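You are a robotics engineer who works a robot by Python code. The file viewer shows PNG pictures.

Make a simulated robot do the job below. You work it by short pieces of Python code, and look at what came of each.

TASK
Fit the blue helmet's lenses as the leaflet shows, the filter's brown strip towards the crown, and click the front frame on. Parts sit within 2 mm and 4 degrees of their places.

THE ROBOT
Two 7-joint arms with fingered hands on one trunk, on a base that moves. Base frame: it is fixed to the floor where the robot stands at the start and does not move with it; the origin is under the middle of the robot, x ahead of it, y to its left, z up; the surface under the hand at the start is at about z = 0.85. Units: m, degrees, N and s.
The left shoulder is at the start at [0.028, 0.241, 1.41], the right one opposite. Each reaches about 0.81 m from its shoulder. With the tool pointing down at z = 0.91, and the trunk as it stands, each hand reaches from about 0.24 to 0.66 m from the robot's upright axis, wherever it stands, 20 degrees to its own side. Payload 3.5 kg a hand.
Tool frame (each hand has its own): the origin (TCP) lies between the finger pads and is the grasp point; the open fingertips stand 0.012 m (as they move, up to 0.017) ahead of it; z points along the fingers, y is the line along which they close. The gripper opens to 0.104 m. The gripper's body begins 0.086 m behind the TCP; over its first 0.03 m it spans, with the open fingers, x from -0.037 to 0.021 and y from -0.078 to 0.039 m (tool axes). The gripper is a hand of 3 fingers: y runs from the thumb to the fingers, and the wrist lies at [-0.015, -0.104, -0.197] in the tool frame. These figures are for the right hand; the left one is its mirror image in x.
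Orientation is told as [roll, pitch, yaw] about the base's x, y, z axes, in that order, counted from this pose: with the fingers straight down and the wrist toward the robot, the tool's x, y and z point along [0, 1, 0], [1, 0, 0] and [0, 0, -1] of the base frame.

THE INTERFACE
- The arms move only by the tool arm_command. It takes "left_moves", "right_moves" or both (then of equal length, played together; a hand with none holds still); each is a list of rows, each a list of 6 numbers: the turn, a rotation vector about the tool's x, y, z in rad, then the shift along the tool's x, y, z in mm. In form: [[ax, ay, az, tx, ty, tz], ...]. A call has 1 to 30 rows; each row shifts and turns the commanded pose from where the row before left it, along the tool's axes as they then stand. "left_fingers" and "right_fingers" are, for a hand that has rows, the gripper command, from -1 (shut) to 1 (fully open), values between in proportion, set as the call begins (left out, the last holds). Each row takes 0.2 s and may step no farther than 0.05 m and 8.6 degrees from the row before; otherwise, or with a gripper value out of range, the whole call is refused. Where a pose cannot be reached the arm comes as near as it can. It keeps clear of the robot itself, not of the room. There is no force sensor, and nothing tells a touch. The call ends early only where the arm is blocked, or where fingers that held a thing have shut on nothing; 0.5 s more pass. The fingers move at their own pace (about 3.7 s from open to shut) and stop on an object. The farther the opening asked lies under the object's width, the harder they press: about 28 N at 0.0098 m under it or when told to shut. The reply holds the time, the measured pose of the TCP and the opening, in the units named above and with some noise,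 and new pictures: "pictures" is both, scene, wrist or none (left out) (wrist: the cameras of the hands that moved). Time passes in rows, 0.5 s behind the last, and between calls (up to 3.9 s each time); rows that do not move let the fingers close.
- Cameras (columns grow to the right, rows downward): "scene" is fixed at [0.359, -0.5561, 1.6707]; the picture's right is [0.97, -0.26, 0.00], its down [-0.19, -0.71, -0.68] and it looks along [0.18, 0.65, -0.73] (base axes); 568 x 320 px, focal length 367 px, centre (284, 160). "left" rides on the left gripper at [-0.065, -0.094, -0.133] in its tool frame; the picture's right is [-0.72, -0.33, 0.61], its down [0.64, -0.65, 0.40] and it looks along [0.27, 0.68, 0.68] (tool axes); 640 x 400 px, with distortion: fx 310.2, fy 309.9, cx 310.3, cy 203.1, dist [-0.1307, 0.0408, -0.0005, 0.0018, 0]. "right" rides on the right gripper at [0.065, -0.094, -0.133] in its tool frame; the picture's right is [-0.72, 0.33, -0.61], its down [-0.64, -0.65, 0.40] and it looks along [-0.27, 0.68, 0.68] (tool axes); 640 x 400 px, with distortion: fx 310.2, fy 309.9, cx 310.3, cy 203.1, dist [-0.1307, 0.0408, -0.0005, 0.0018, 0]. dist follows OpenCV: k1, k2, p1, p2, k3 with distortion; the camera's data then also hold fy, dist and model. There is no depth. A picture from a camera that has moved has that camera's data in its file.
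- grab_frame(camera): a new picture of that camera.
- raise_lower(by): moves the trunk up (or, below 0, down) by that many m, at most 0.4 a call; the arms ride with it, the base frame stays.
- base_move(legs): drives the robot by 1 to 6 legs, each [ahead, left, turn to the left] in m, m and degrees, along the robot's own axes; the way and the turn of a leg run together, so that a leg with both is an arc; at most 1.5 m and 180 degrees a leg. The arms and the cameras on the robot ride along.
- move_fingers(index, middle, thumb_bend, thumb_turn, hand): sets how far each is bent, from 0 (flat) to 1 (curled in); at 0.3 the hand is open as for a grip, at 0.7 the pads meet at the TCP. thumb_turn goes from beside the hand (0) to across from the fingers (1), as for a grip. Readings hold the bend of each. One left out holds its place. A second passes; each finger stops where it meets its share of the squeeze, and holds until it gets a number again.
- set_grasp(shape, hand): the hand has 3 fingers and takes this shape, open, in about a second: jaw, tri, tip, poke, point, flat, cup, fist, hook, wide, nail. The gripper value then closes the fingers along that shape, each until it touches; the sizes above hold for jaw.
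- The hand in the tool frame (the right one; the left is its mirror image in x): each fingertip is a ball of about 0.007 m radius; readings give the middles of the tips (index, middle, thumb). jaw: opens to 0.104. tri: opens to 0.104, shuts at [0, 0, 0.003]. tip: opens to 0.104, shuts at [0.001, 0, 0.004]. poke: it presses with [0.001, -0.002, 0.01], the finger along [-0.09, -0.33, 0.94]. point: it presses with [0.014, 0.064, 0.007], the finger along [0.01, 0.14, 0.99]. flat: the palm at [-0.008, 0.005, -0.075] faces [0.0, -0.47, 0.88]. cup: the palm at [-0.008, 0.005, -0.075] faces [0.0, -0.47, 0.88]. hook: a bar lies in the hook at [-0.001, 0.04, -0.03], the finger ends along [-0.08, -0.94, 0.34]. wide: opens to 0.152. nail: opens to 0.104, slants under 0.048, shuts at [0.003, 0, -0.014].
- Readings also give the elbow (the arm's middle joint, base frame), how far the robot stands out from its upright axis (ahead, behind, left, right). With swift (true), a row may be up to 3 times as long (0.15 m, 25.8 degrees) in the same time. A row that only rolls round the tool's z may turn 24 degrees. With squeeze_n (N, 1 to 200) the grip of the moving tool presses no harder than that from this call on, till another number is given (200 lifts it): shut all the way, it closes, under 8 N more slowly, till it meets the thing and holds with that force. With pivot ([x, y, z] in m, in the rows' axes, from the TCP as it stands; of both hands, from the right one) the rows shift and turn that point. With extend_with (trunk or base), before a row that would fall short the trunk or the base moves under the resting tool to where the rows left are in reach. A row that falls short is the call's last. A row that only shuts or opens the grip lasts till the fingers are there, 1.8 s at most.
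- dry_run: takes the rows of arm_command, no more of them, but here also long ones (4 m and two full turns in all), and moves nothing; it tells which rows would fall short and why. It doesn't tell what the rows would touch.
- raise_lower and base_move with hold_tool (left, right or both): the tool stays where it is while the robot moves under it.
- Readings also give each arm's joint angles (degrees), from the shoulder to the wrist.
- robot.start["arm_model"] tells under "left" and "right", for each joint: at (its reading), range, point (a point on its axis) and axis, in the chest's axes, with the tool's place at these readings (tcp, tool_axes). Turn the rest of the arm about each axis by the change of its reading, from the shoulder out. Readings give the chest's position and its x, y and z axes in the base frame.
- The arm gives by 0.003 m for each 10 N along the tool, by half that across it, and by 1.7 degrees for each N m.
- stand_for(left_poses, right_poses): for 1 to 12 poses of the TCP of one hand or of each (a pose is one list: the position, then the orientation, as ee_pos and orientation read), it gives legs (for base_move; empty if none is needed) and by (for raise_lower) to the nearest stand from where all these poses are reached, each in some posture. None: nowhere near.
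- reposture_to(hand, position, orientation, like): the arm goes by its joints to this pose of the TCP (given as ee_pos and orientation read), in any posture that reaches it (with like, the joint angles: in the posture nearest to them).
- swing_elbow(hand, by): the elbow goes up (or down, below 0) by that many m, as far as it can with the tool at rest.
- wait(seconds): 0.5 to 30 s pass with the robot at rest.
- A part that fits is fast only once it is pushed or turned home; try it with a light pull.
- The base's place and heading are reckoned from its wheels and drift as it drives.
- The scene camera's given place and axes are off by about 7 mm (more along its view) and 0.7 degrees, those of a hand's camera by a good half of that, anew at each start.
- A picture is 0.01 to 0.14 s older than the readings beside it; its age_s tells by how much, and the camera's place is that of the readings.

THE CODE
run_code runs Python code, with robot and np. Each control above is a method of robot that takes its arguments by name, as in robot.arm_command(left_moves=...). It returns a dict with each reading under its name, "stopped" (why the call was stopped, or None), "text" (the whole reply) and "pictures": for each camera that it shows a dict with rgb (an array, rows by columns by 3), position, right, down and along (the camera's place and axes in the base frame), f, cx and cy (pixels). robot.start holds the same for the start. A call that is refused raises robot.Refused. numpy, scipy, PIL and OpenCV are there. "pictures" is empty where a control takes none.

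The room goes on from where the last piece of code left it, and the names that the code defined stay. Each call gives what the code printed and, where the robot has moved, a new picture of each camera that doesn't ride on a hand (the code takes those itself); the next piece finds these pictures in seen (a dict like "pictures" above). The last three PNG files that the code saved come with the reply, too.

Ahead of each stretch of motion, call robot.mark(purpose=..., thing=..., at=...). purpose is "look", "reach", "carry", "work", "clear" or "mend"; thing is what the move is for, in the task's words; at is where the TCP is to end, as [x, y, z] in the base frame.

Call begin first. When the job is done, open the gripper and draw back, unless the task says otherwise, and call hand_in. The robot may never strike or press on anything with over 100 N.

Request:
begin()

```text
The code runs in /workdir/runs/start0.
time: 0.0
left_ee_pos: [0.3944, 0.2622, 1.2272]
left_orientation: [0.0, -0.1, 0.0]
left_grip_width: 0.1037
left_shape: jaw
left_bend: [0.3, 0.3, 0.3, 0.97]
left_fingertips: [[-0.0056, 0.0576, 0.0032], [0.0111, 0.0597, 0.0043], [0.0002, -0.0582, 0.0016]]
left_joint angles: [30.9, 37.7, -10.2, 137.5, 39.2, -114.9, 37.0]
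left_elbow: [0.1734, 0.4211, 1.2153]
right_ee_pos: [0.388, -0.1339, 1.1498]
right_orientation: [0.0, 0.0, 0.1]
right_grip_width: 0.1037
right_shape: jaw
right_bend: [0.3, 0.3, 0.3, 0.97]
right_fingertips: [[0.0063, 0.0573, 0.004], [-0.0113, 0.0586, 0.0039], [-0.0004, -0.0595, 0.002]]
right_joint angles: [16.6, 0.5, -22.1, 134.4, -8.3, -113.8, 17.5]
right_elbow: [0.1325, -0.2302, 1.1261]
trunk travel left (down, up): [-0.504, 0.25]
robot x, y, heading: [-0.0004, 0.0011, -0.1]
stands out: [0.47, 0.24, 0.494, 0.299]
chest position: [0.0072, 0.0002, 1.41]
chest axes: [[0.9998, 0.0, -0.0216], [0.0, 1.0, 0.0], [0.0216, 0.0, 0.9998]]
at 0 s; pictures: scene
```

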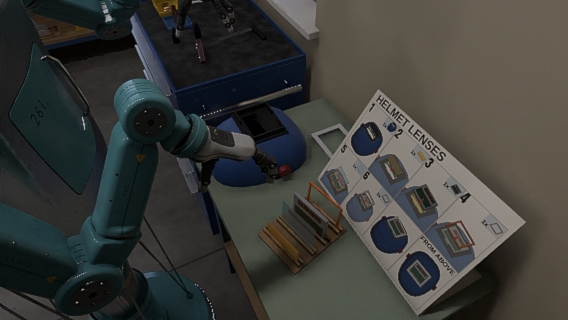

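```python
from PIL import Image
import cv2
print(robot.start.keys())
print(robot.start['arm_model'])
P={}
for c in ['scene','left','right']:
    r=robot.grab_frame(camera=c)
    p=r['pictures'][c]; P[c]=p
    print(c,{k:v for k,v in p.items() if k!='rgb'})
    im=Image.fromarray(p['rgb']); im=im.resize((im.width*(3 if c=='scene' else 2),im.height*(3 if c=='scene' else 2)),Image.LANCZOS); im.save(c+'.png')
```

```text
dict_keys(['stopped', 'text', 'time', 'left_ee_pos', 'left_orientation', 'left_grip_width', 'left_shape', 'left_bend', 'left_fingertips', 'left_joint angles', 'left_elbow', 'right_ee_pos', 'right_orientation', 'right_grip_width', 'right_shape', 'right_bend', 'right_fingertips', 'right_joint angles', 'right_elbow', 'trunk travel left (down, up)', 'robot x, y, heading', 'stands out', 'chest position', 'chest axes', 'pictures', 'arm_model'])
{'left': {'at': [30.88, 37.67, -10.24, 137.48, 39.22, -114.89, 36.97], 'range': [[-66.0, 170.0], [-23.0, 147.0], [-147.0, 147.0], [2.0, 144.0], [-164.0, 164.0], [-115.0, 115.0], [-172.0, 172.0]], 'point': [[0.02, 0.1735, 0.0], [0.02, 0.2405, 0.0], [0.0568, 0.2958, -0.0615], [0.1684, 0.4208, -0.1931], [0.2229, 0.3811, -0.1281], [0.2814, 0.2778, 0.0193], [0.3154, 0.2778, -0.0239]], 'axis': [[0.0, -1.0, 0.0], [0.8582, 0.0, 0.5132], [-0.4063, -0.6111, 0.6794], [0.156, -0.7789, -0.6074], [-0.3091, 0.5455, -0.779], [-0.4724, -0.799, -0.3721], [-0.6186, -0.0002, 0.7857]], 'slides': [False, False, False, False, False, False, False], 'tcp': [0.39, 0.2627, -0.1756], 'tool_axes': [[-0.0002, 1.0, 0.0001], [0.9998, 0.0002, 0.0212], [0.0212, 0.0001, -0.9998]]}, 'right': {'at': [16.58, 0.46, -22.14, 134.35, -8.31, -113.78, 17.5], 'range': [[-66.0, 170.0], [-23.0, 147.0], [-147.0, 147.0], [2.0, 144.0], [-164.0, 164.0], [-115.0, 115.0], [-172.0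, 172.0]], 'point': [[0.02, -0.1735, 0.0], [0.02, -0.2405, 0.0], [0.0458, -0.2412, -0.0867], [0.1316, -0.2321, -0.2815], [0.1941, -0.2002, -0.2196], [0.2767, -0.1481, -0.0574], [0.3107, -0.1481, -0.1006]], 'axis': [[0.0, -1.0, 0.0], [-0.9584, 0.0, -0.2853], [0.2853, -0.008, -0.9584], [0.3592, -0.9262, 0.1147], [0.4359, 0.2751, 0.8569], [0.2361, -0.9537, 0.1861], [0.6189, -0.0001, -0.7855]], 'slides': [False, False, False, False, False, False, False], 'tcp': [0.3853, -0.133, -0.2524], 'tool_axes': [[0.0001, 1.0, 0.0], [0.9998, -0.0001, 0.0216], [0.0216, 0.0, -0.9998]]}}
scene {'position': array([ 0.359 , -0.5561,  1.6707]), 'right': array([ 0.9657, -0.2596,  0.    ]), 'down': array([-0.1908, -0.7097, -0.6782]), 'along': array([ 0.1761,  0.6549, -0.7349]), 'f': 367.4, 'cx': 284.0, 'cy': 160.0, 'age_s': 0.127}
left {'position': array([0.2986, 0.196 , 1.3587]), 'right': array([-0.3274, -0.7191, -0.613 ]), 'down': array([-0.6529,  0.641 , -0.4033]), 'along': array([ 0.6831,  0.2682, -0.6793]), 'f': 310.2, 'cx': 310.3, 'cy': 203.1, 'fy': 309.9, 'dist': array([-0.1307,  0.0408, -0.0005,  0.0018,  0.    ]), 'model': 'radial', 'age_s': 0.047}
right {'position': array([ 0.2924, -0.0686,  1.2813]), 'right': array([ 0.3249, -0.72  ,  0.6131]), 'down': array([-0.653 , -0.6397, -0.4053]), 'along': array([ 0.6841, -0.2687, -0.6781]), 'f': 310.2, 'cx': 310.3, 'cy': 203.1, 'fy': 309.9, 'dist': array([-0.1307,  0.0408, -0.0005,  0.0018,  0.    ]), 'model': 'radial', 'age_s': 0.023}
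at 0 s; pictures: scene.png, left.png, right.png
```

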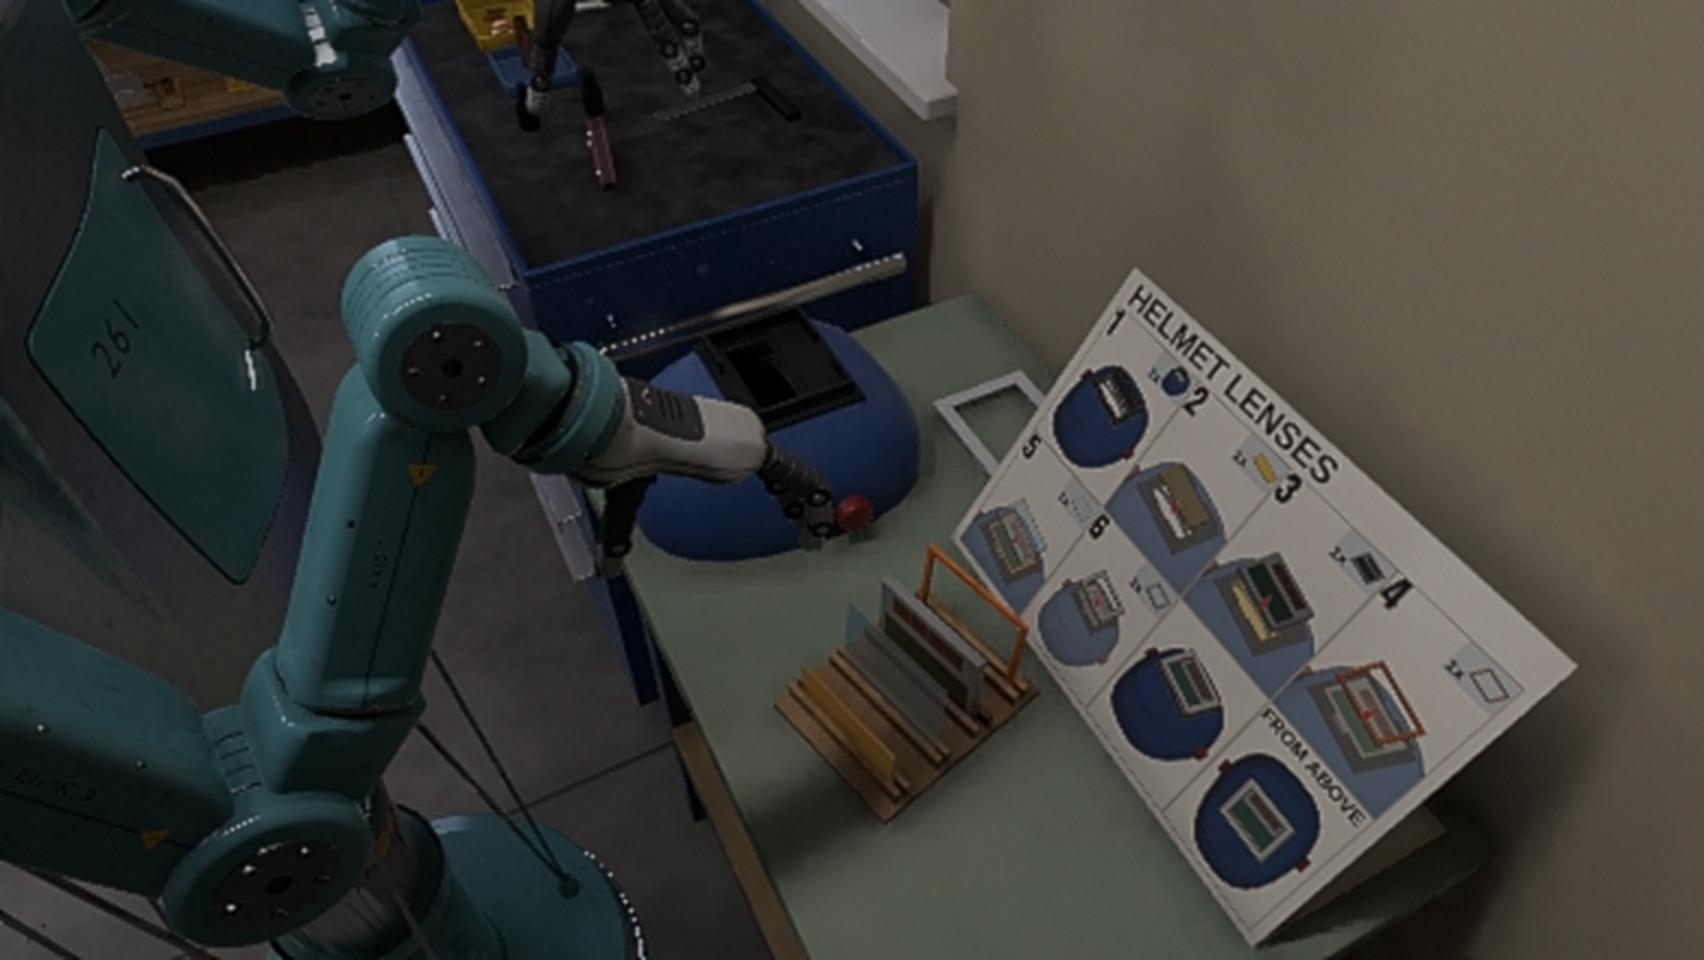

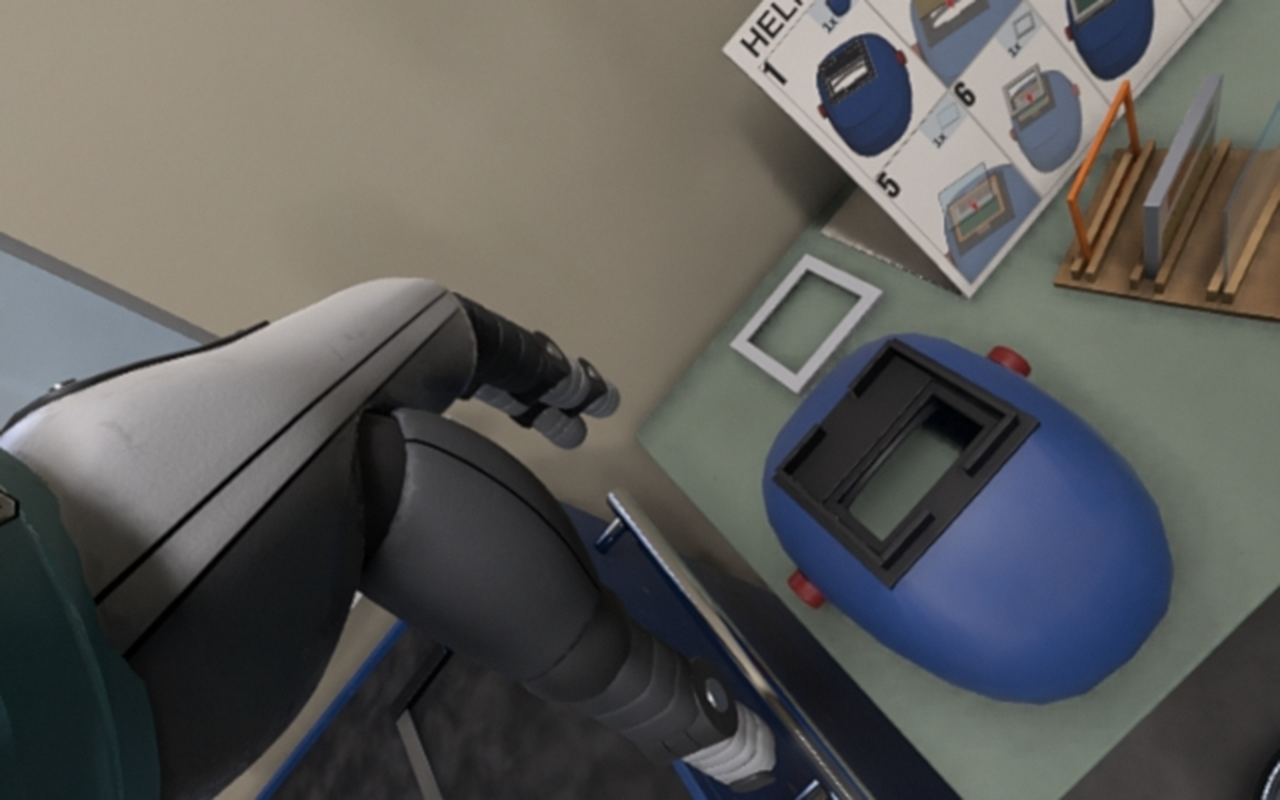

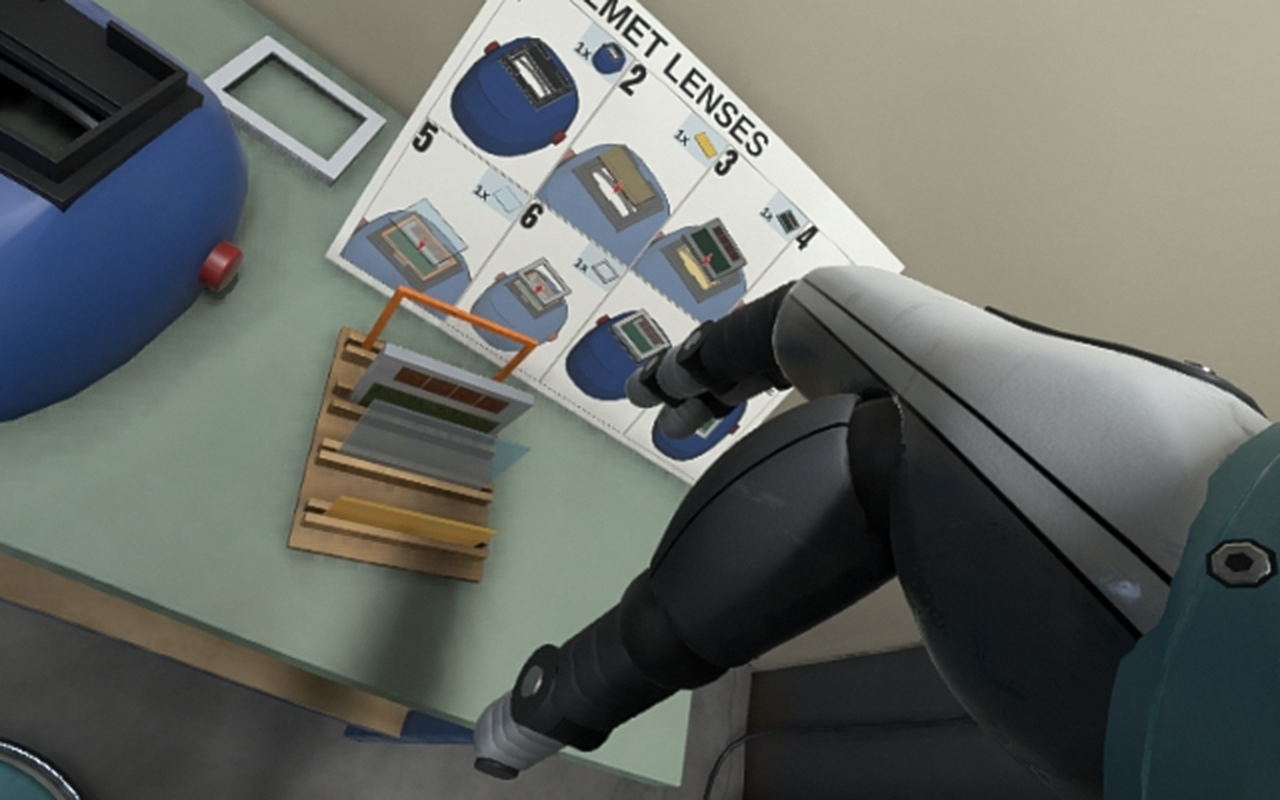

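```python
def grab(c,n=8):
    ims=[]
    for i in range(n):
        p=robot.grab_frame(camera=c)['pictures'][c]; ims.append(p['rgb'].astype(np.float32))
    p=dict(p); p['rgb']=np.mean(ims,0); return p
def crop(p,box,s,name,gain=1.0,gamma=1.0,grid=0):
    a=p['rgb'] if isinstance(p,dict) else p
    x0,y0,x1,y1=box
    a=np.clip(255*(np.clip(a[y0:y1,x0:x1].astype(np.float32)*gain,0,255)/255)**gamma,0,255)
    a=cv2.resize(a,None,fx=s,fy=s,interpolation=cv2.INTER_CUBIC)
    a=np.clip(a,0,255).astype(np.uint8).copy()
    if grid:
        for x in range((x0//grid+1)*grid,x1,grid):
            X=int((x-x0+0.5)*s); cv2.line(a,(X,0),(X,12),(255,255,0),1); cv2.putText(a,str(x),(X-12,24),0,0.4,(255,255,0),1)
        for y in range((y0//grid+1)*grid,y1,grid):
            Y=int((y-y0+0.5)*s); cv2.line(a,(0,Y),(12,Y),(255,255,0),1); cv2.putText(a,str(y),(14,Y+4),0,0.4,(255,255,0),1)
    Image.fromarray(a).save(name); return a
P0={c:grab(c,12) for c in ['scene','left','right']}
print(robot.grab_frame(camera='scene')['text'])
crop(P0['scene'],(310,80,535,320),6,'a.png',1.5)
crop(P0['right'],(160,0,460,240),5,'b.png')
crop(P0['left'],(355,0,640,170),5,'c.png')
```

```text
taken
at 0 s; pictures: a.png, b.png, c.png
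```

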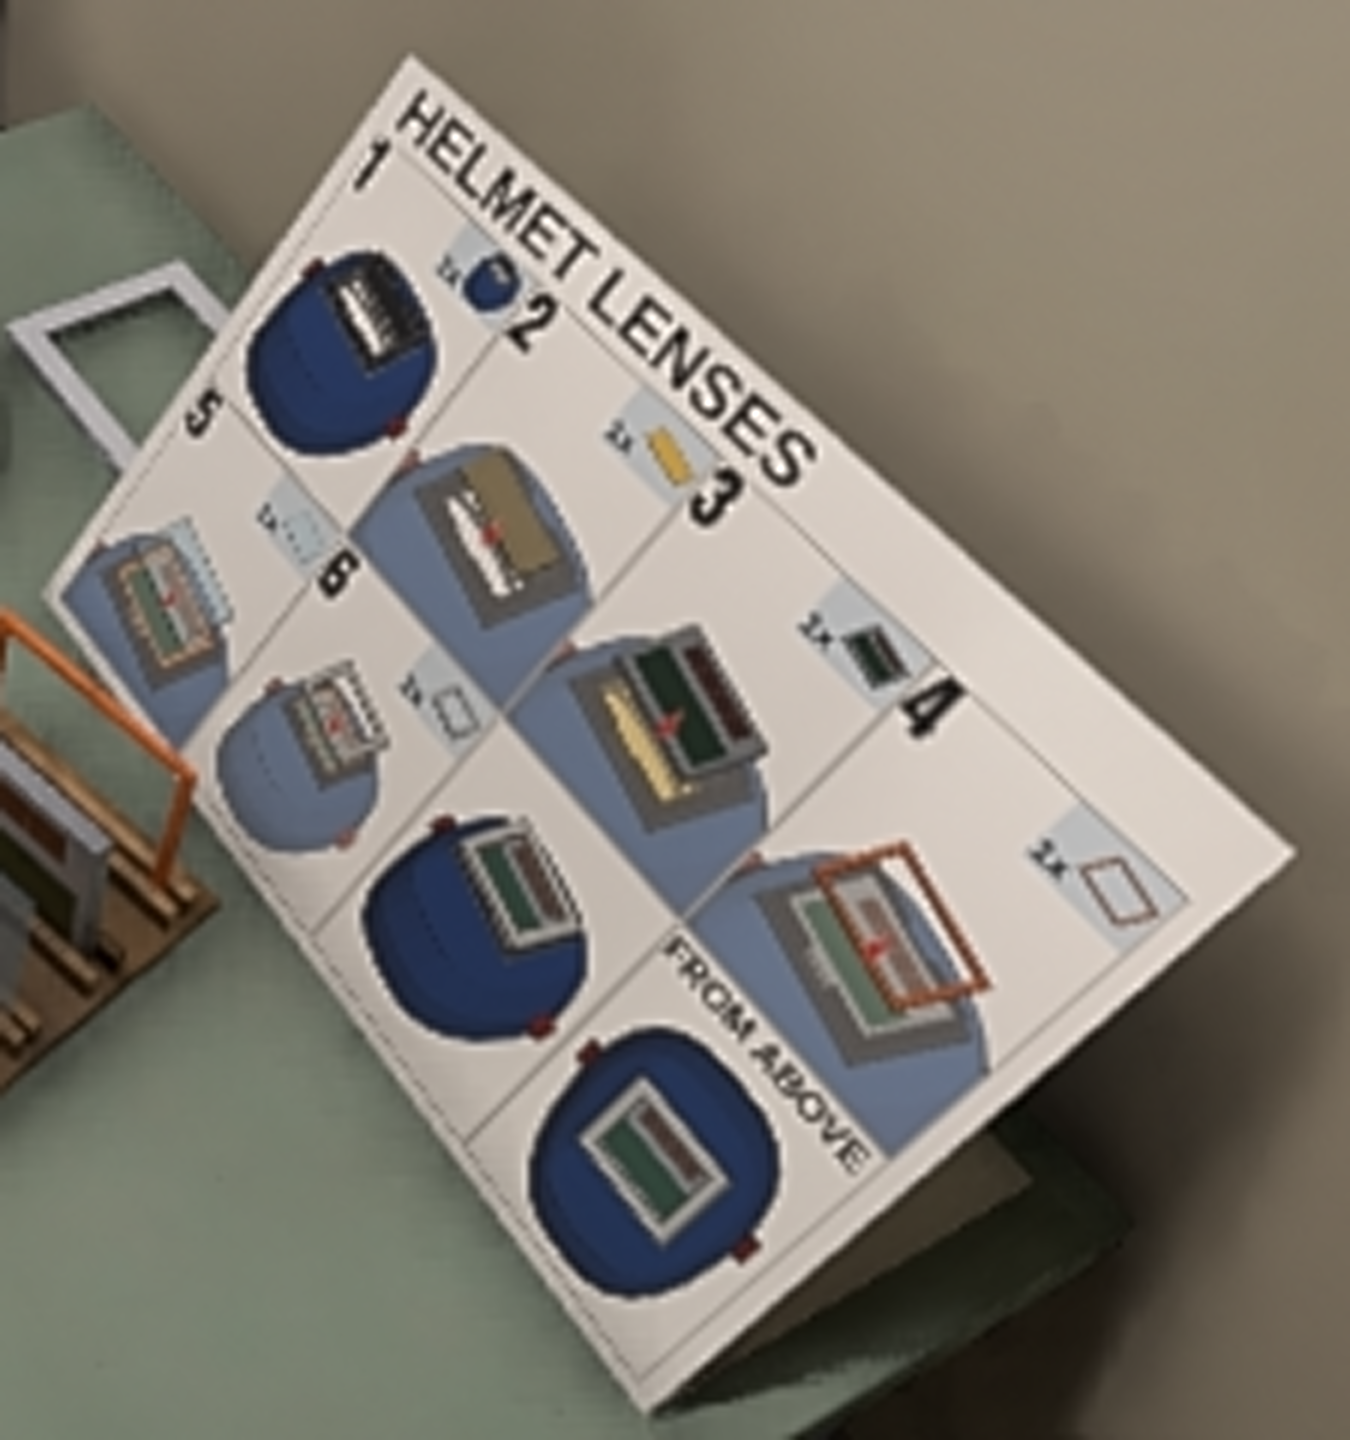

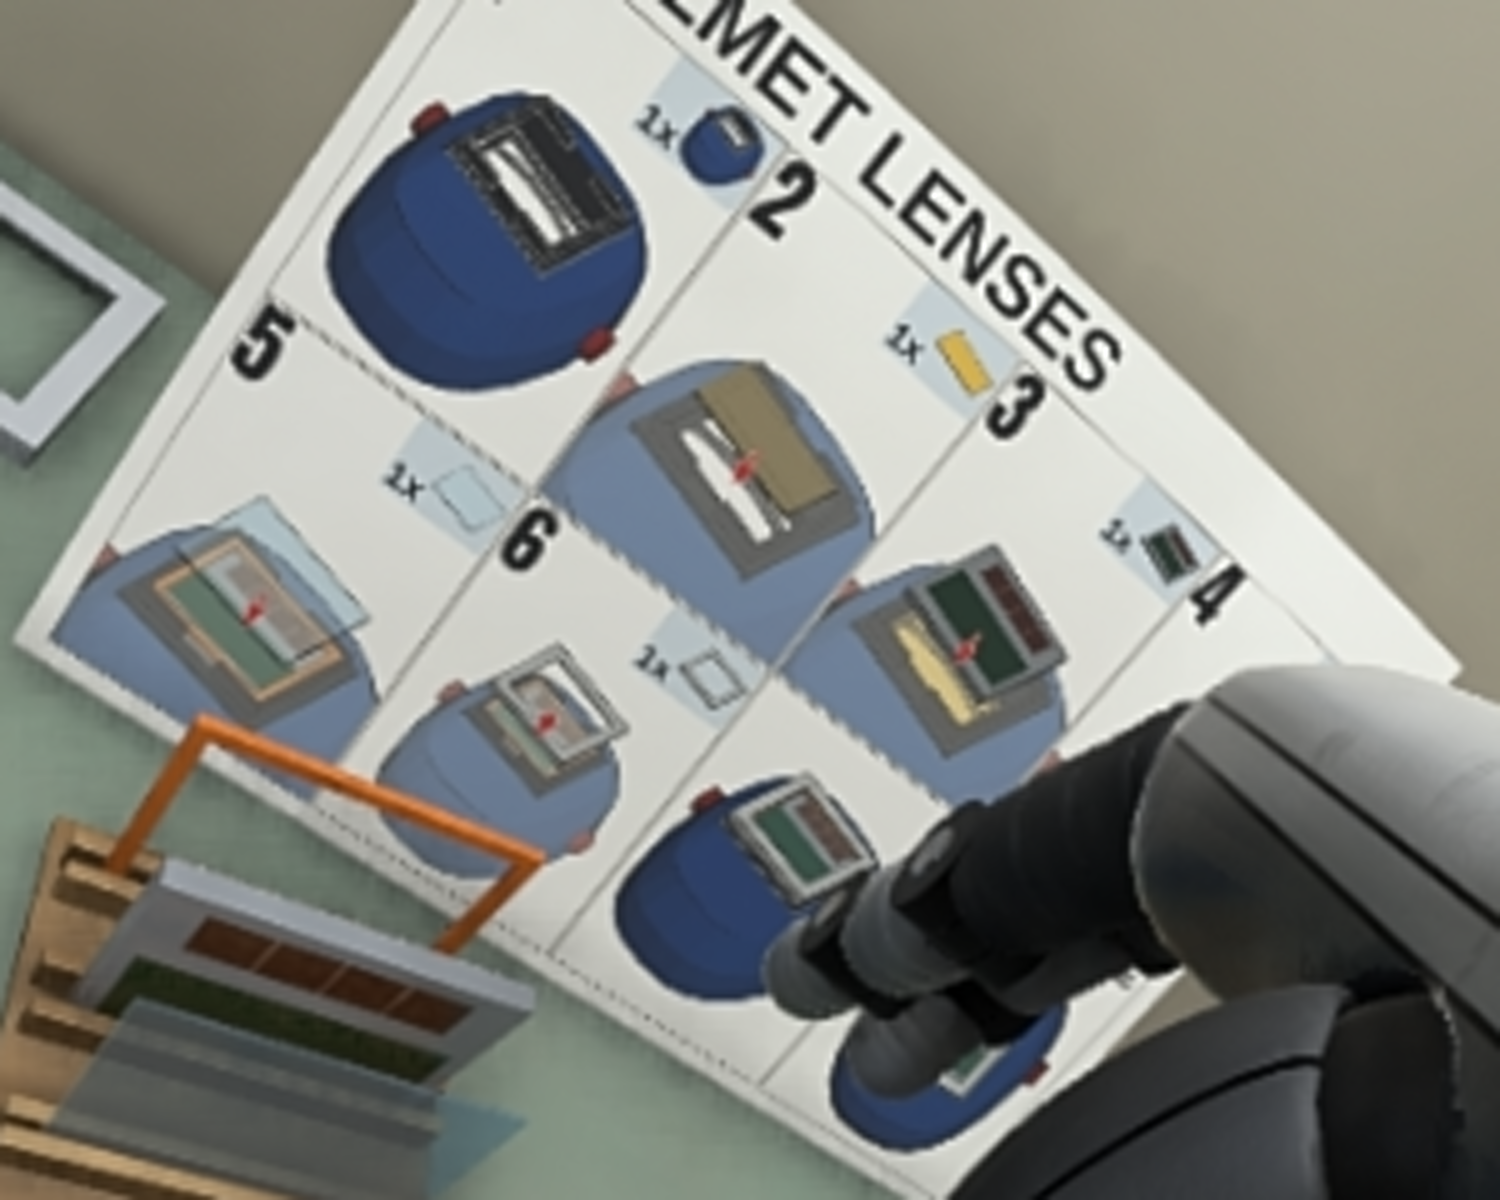

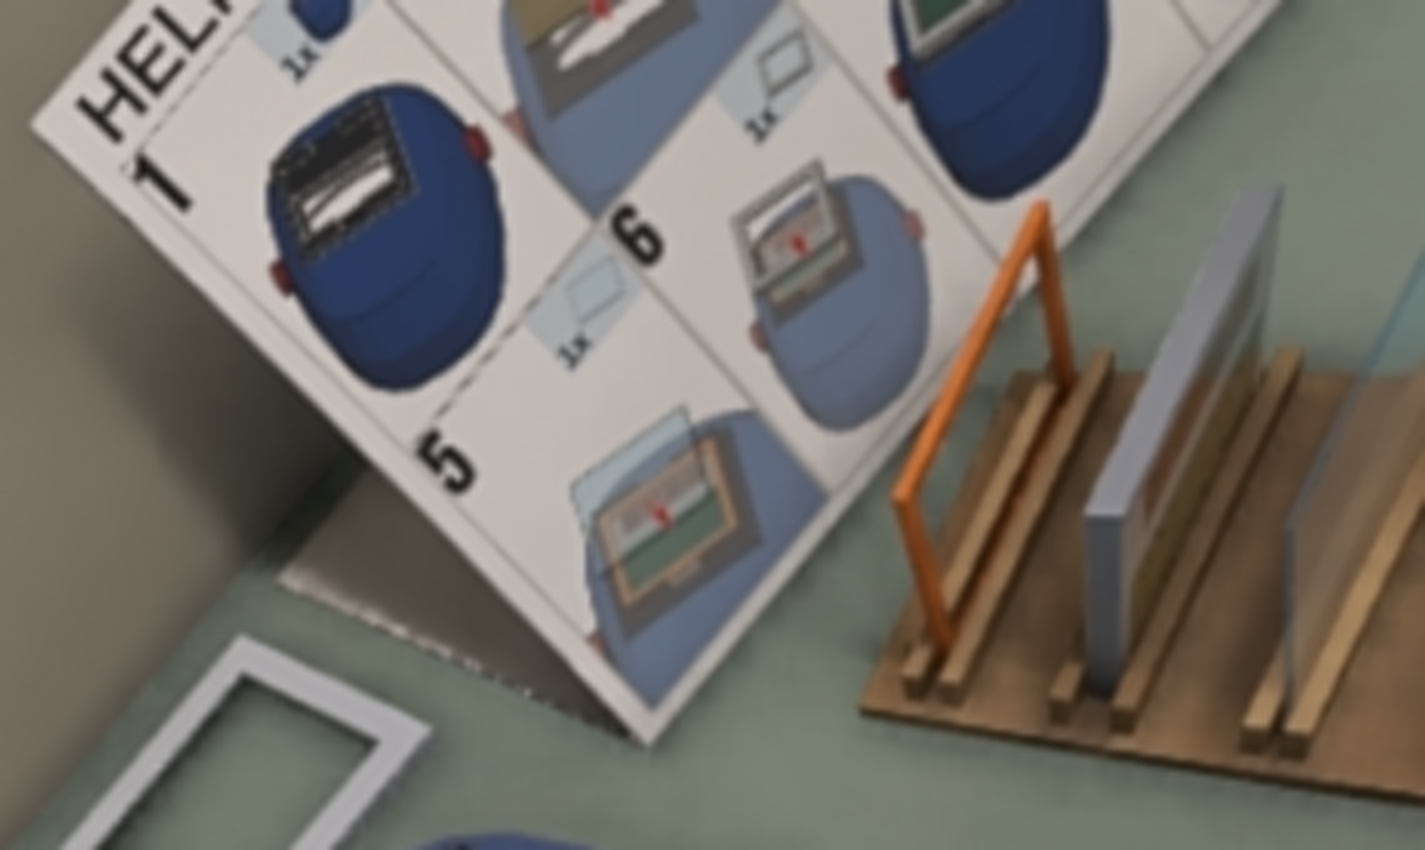

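```python
crop(P0['scene'],(205,90,355,195),9,'a.png',1.0,0.55,10)
crop(P0['right'],(0,0,200,130),7,'b.png',1.0,0.6,10)
crop(P0['left'],(375,155,535,305),9,'c.png',1.0,0.55,10)
```

```text
at 0 s; pictures: a.png, b.png, c.png
```

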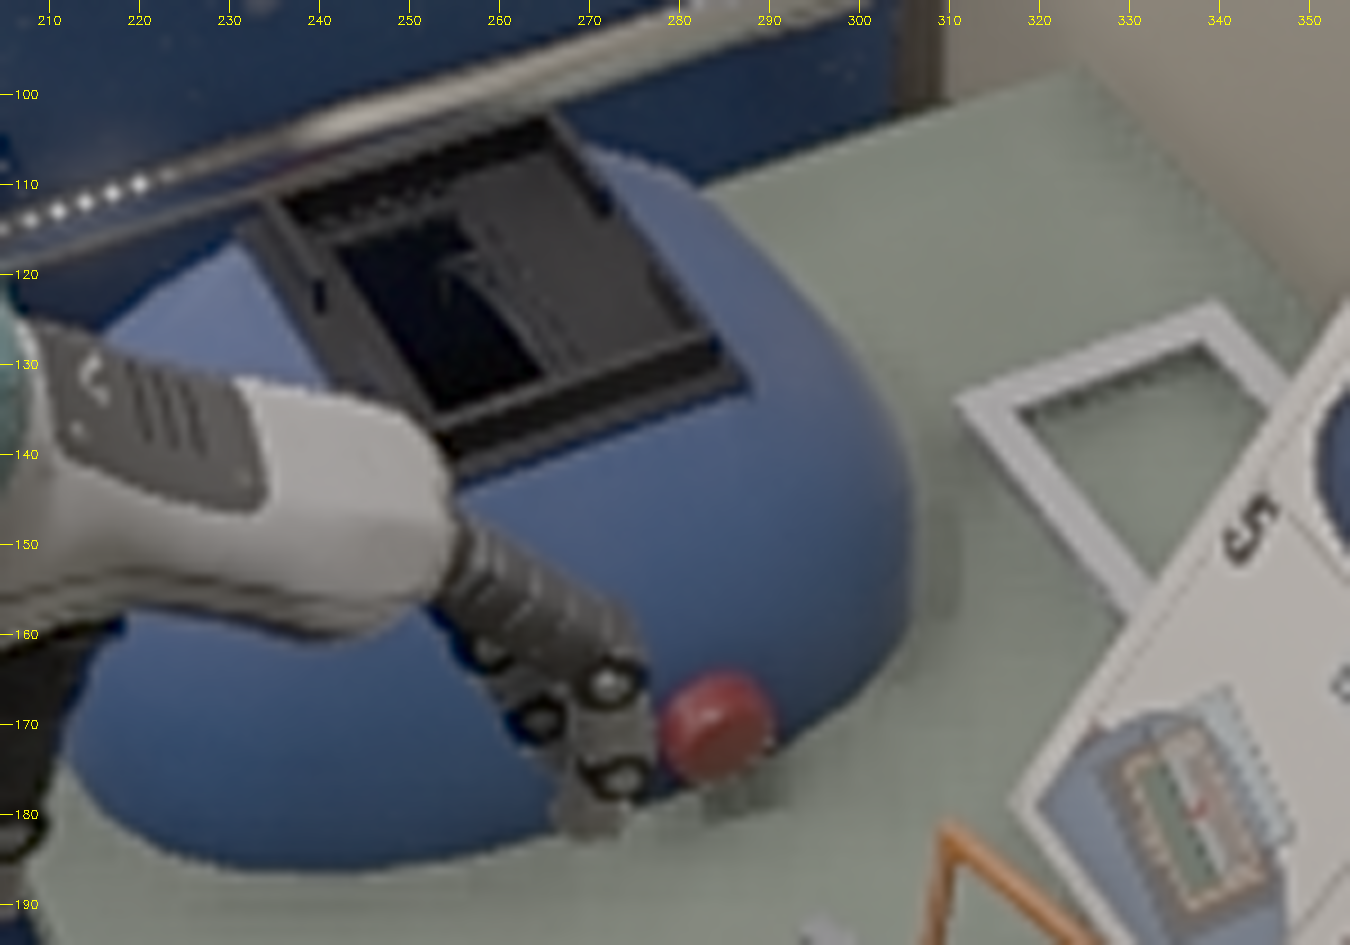

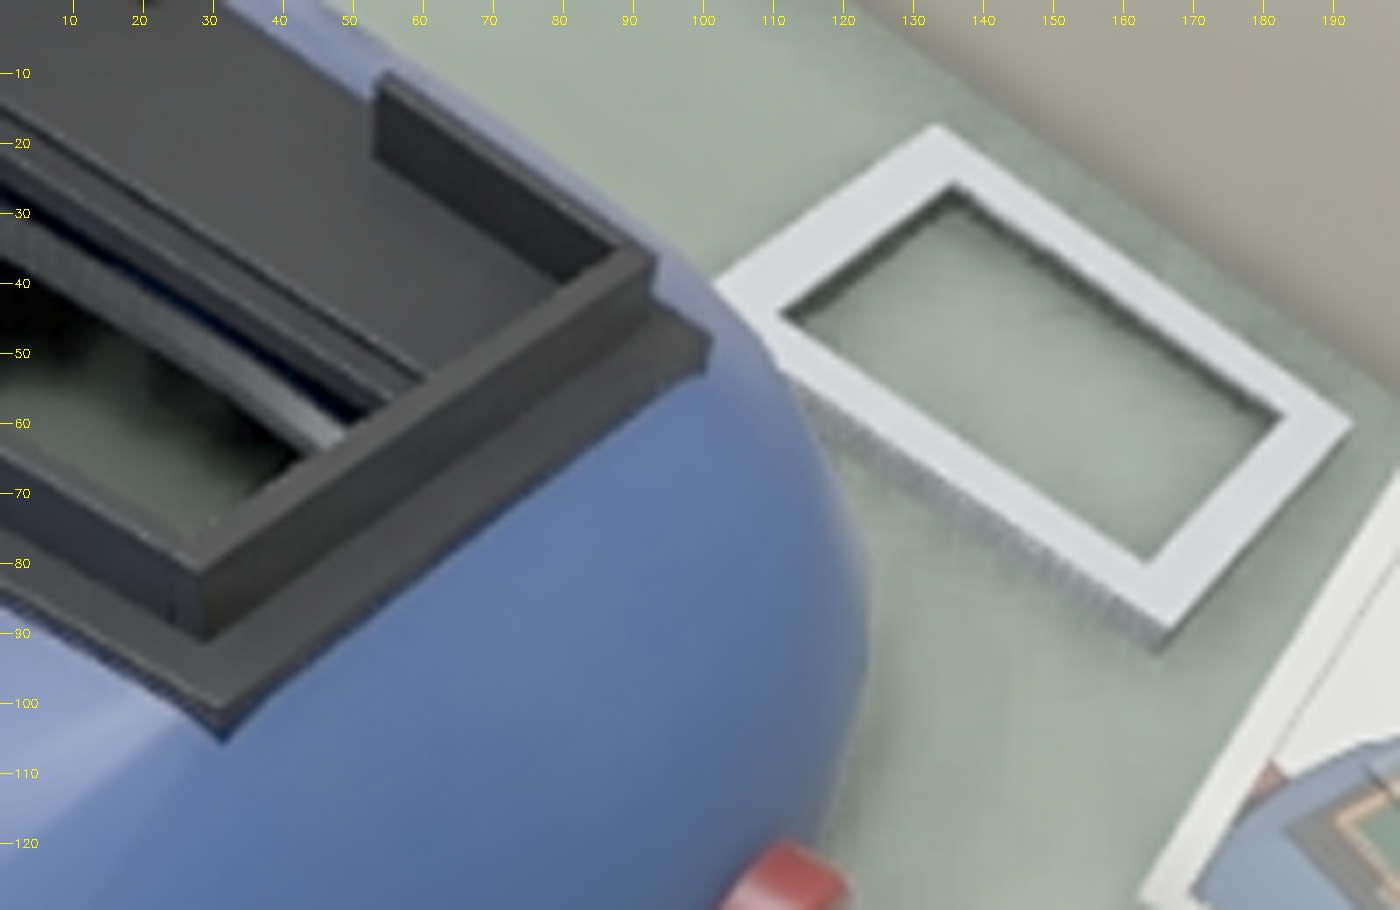

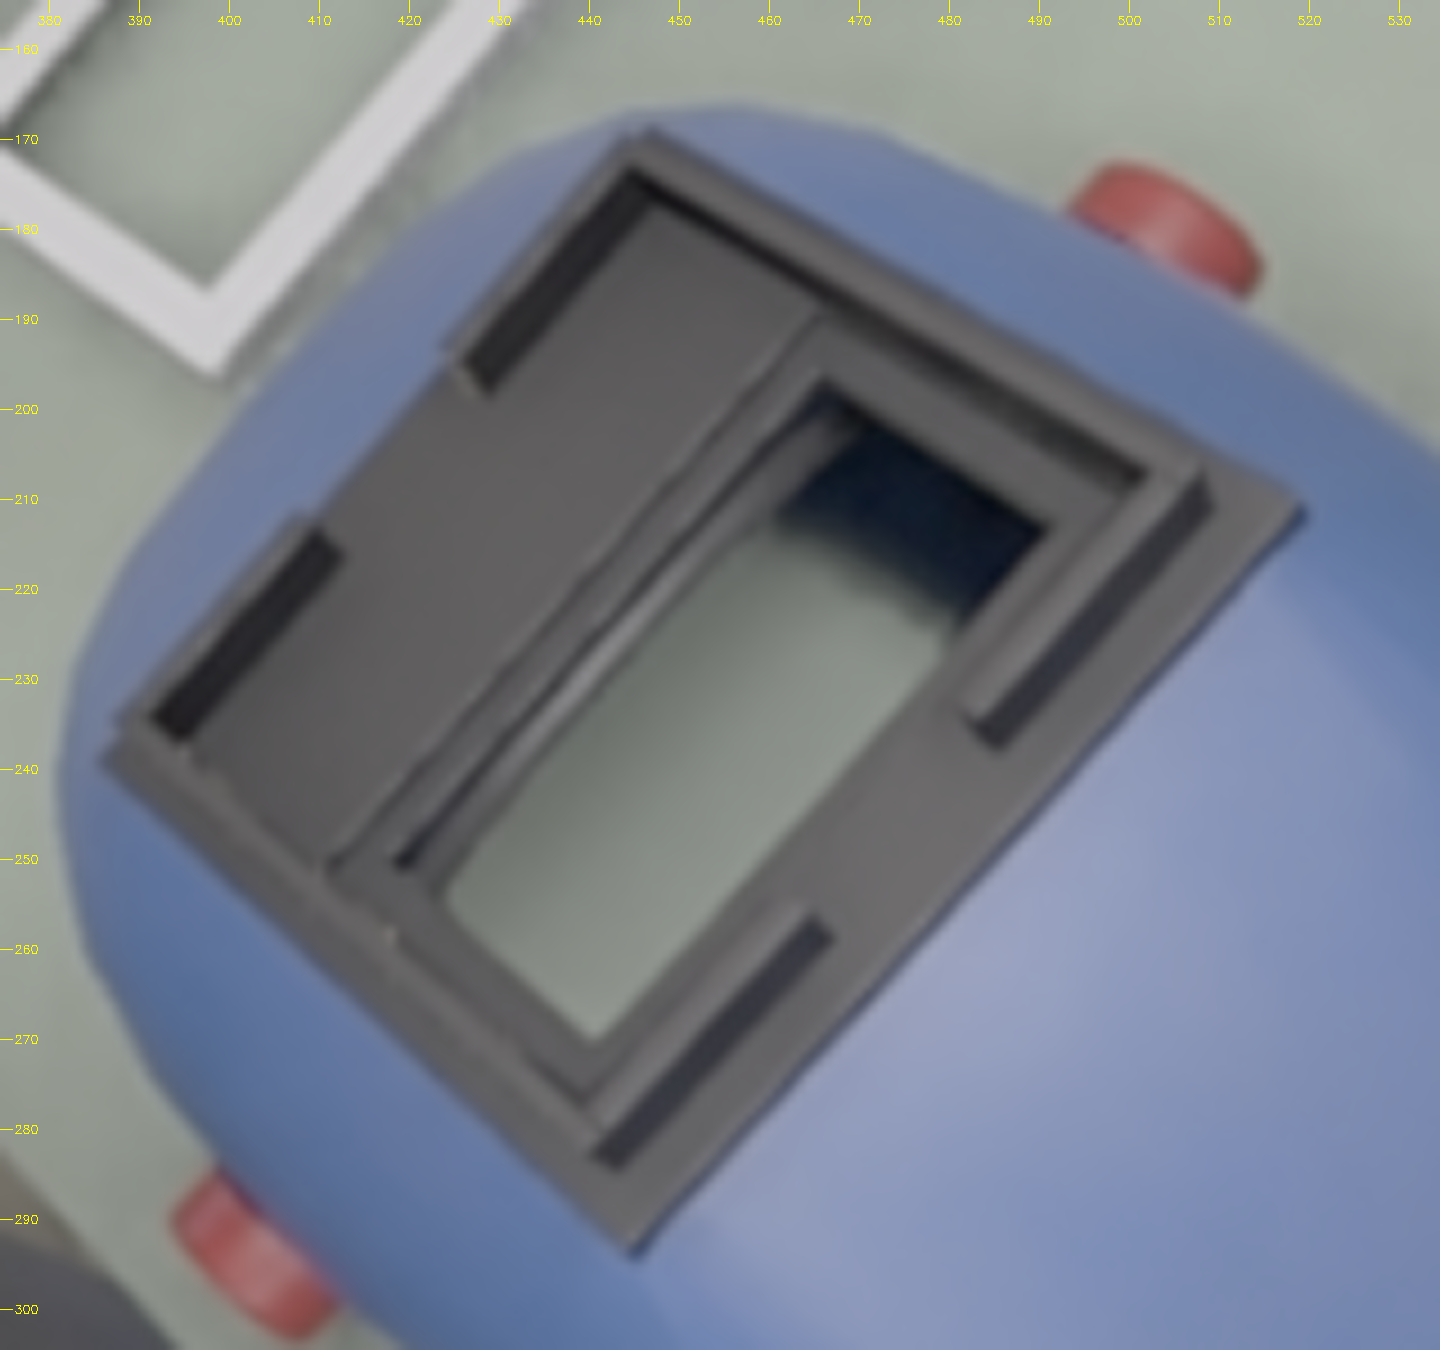

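```python
crop(P0['scene'],(250,172,355,282),11,'a.png',1.2,0.8,10)
crop(P0['right'],(135,135,285,300),8,'b.png',1.0,0.9,10)
crop(P0['left'],(520,25,640,170),9,'c.png',1.0,0.9,10)
```

```text
at 0 s; pictures: a.png, b.png, c.png
```

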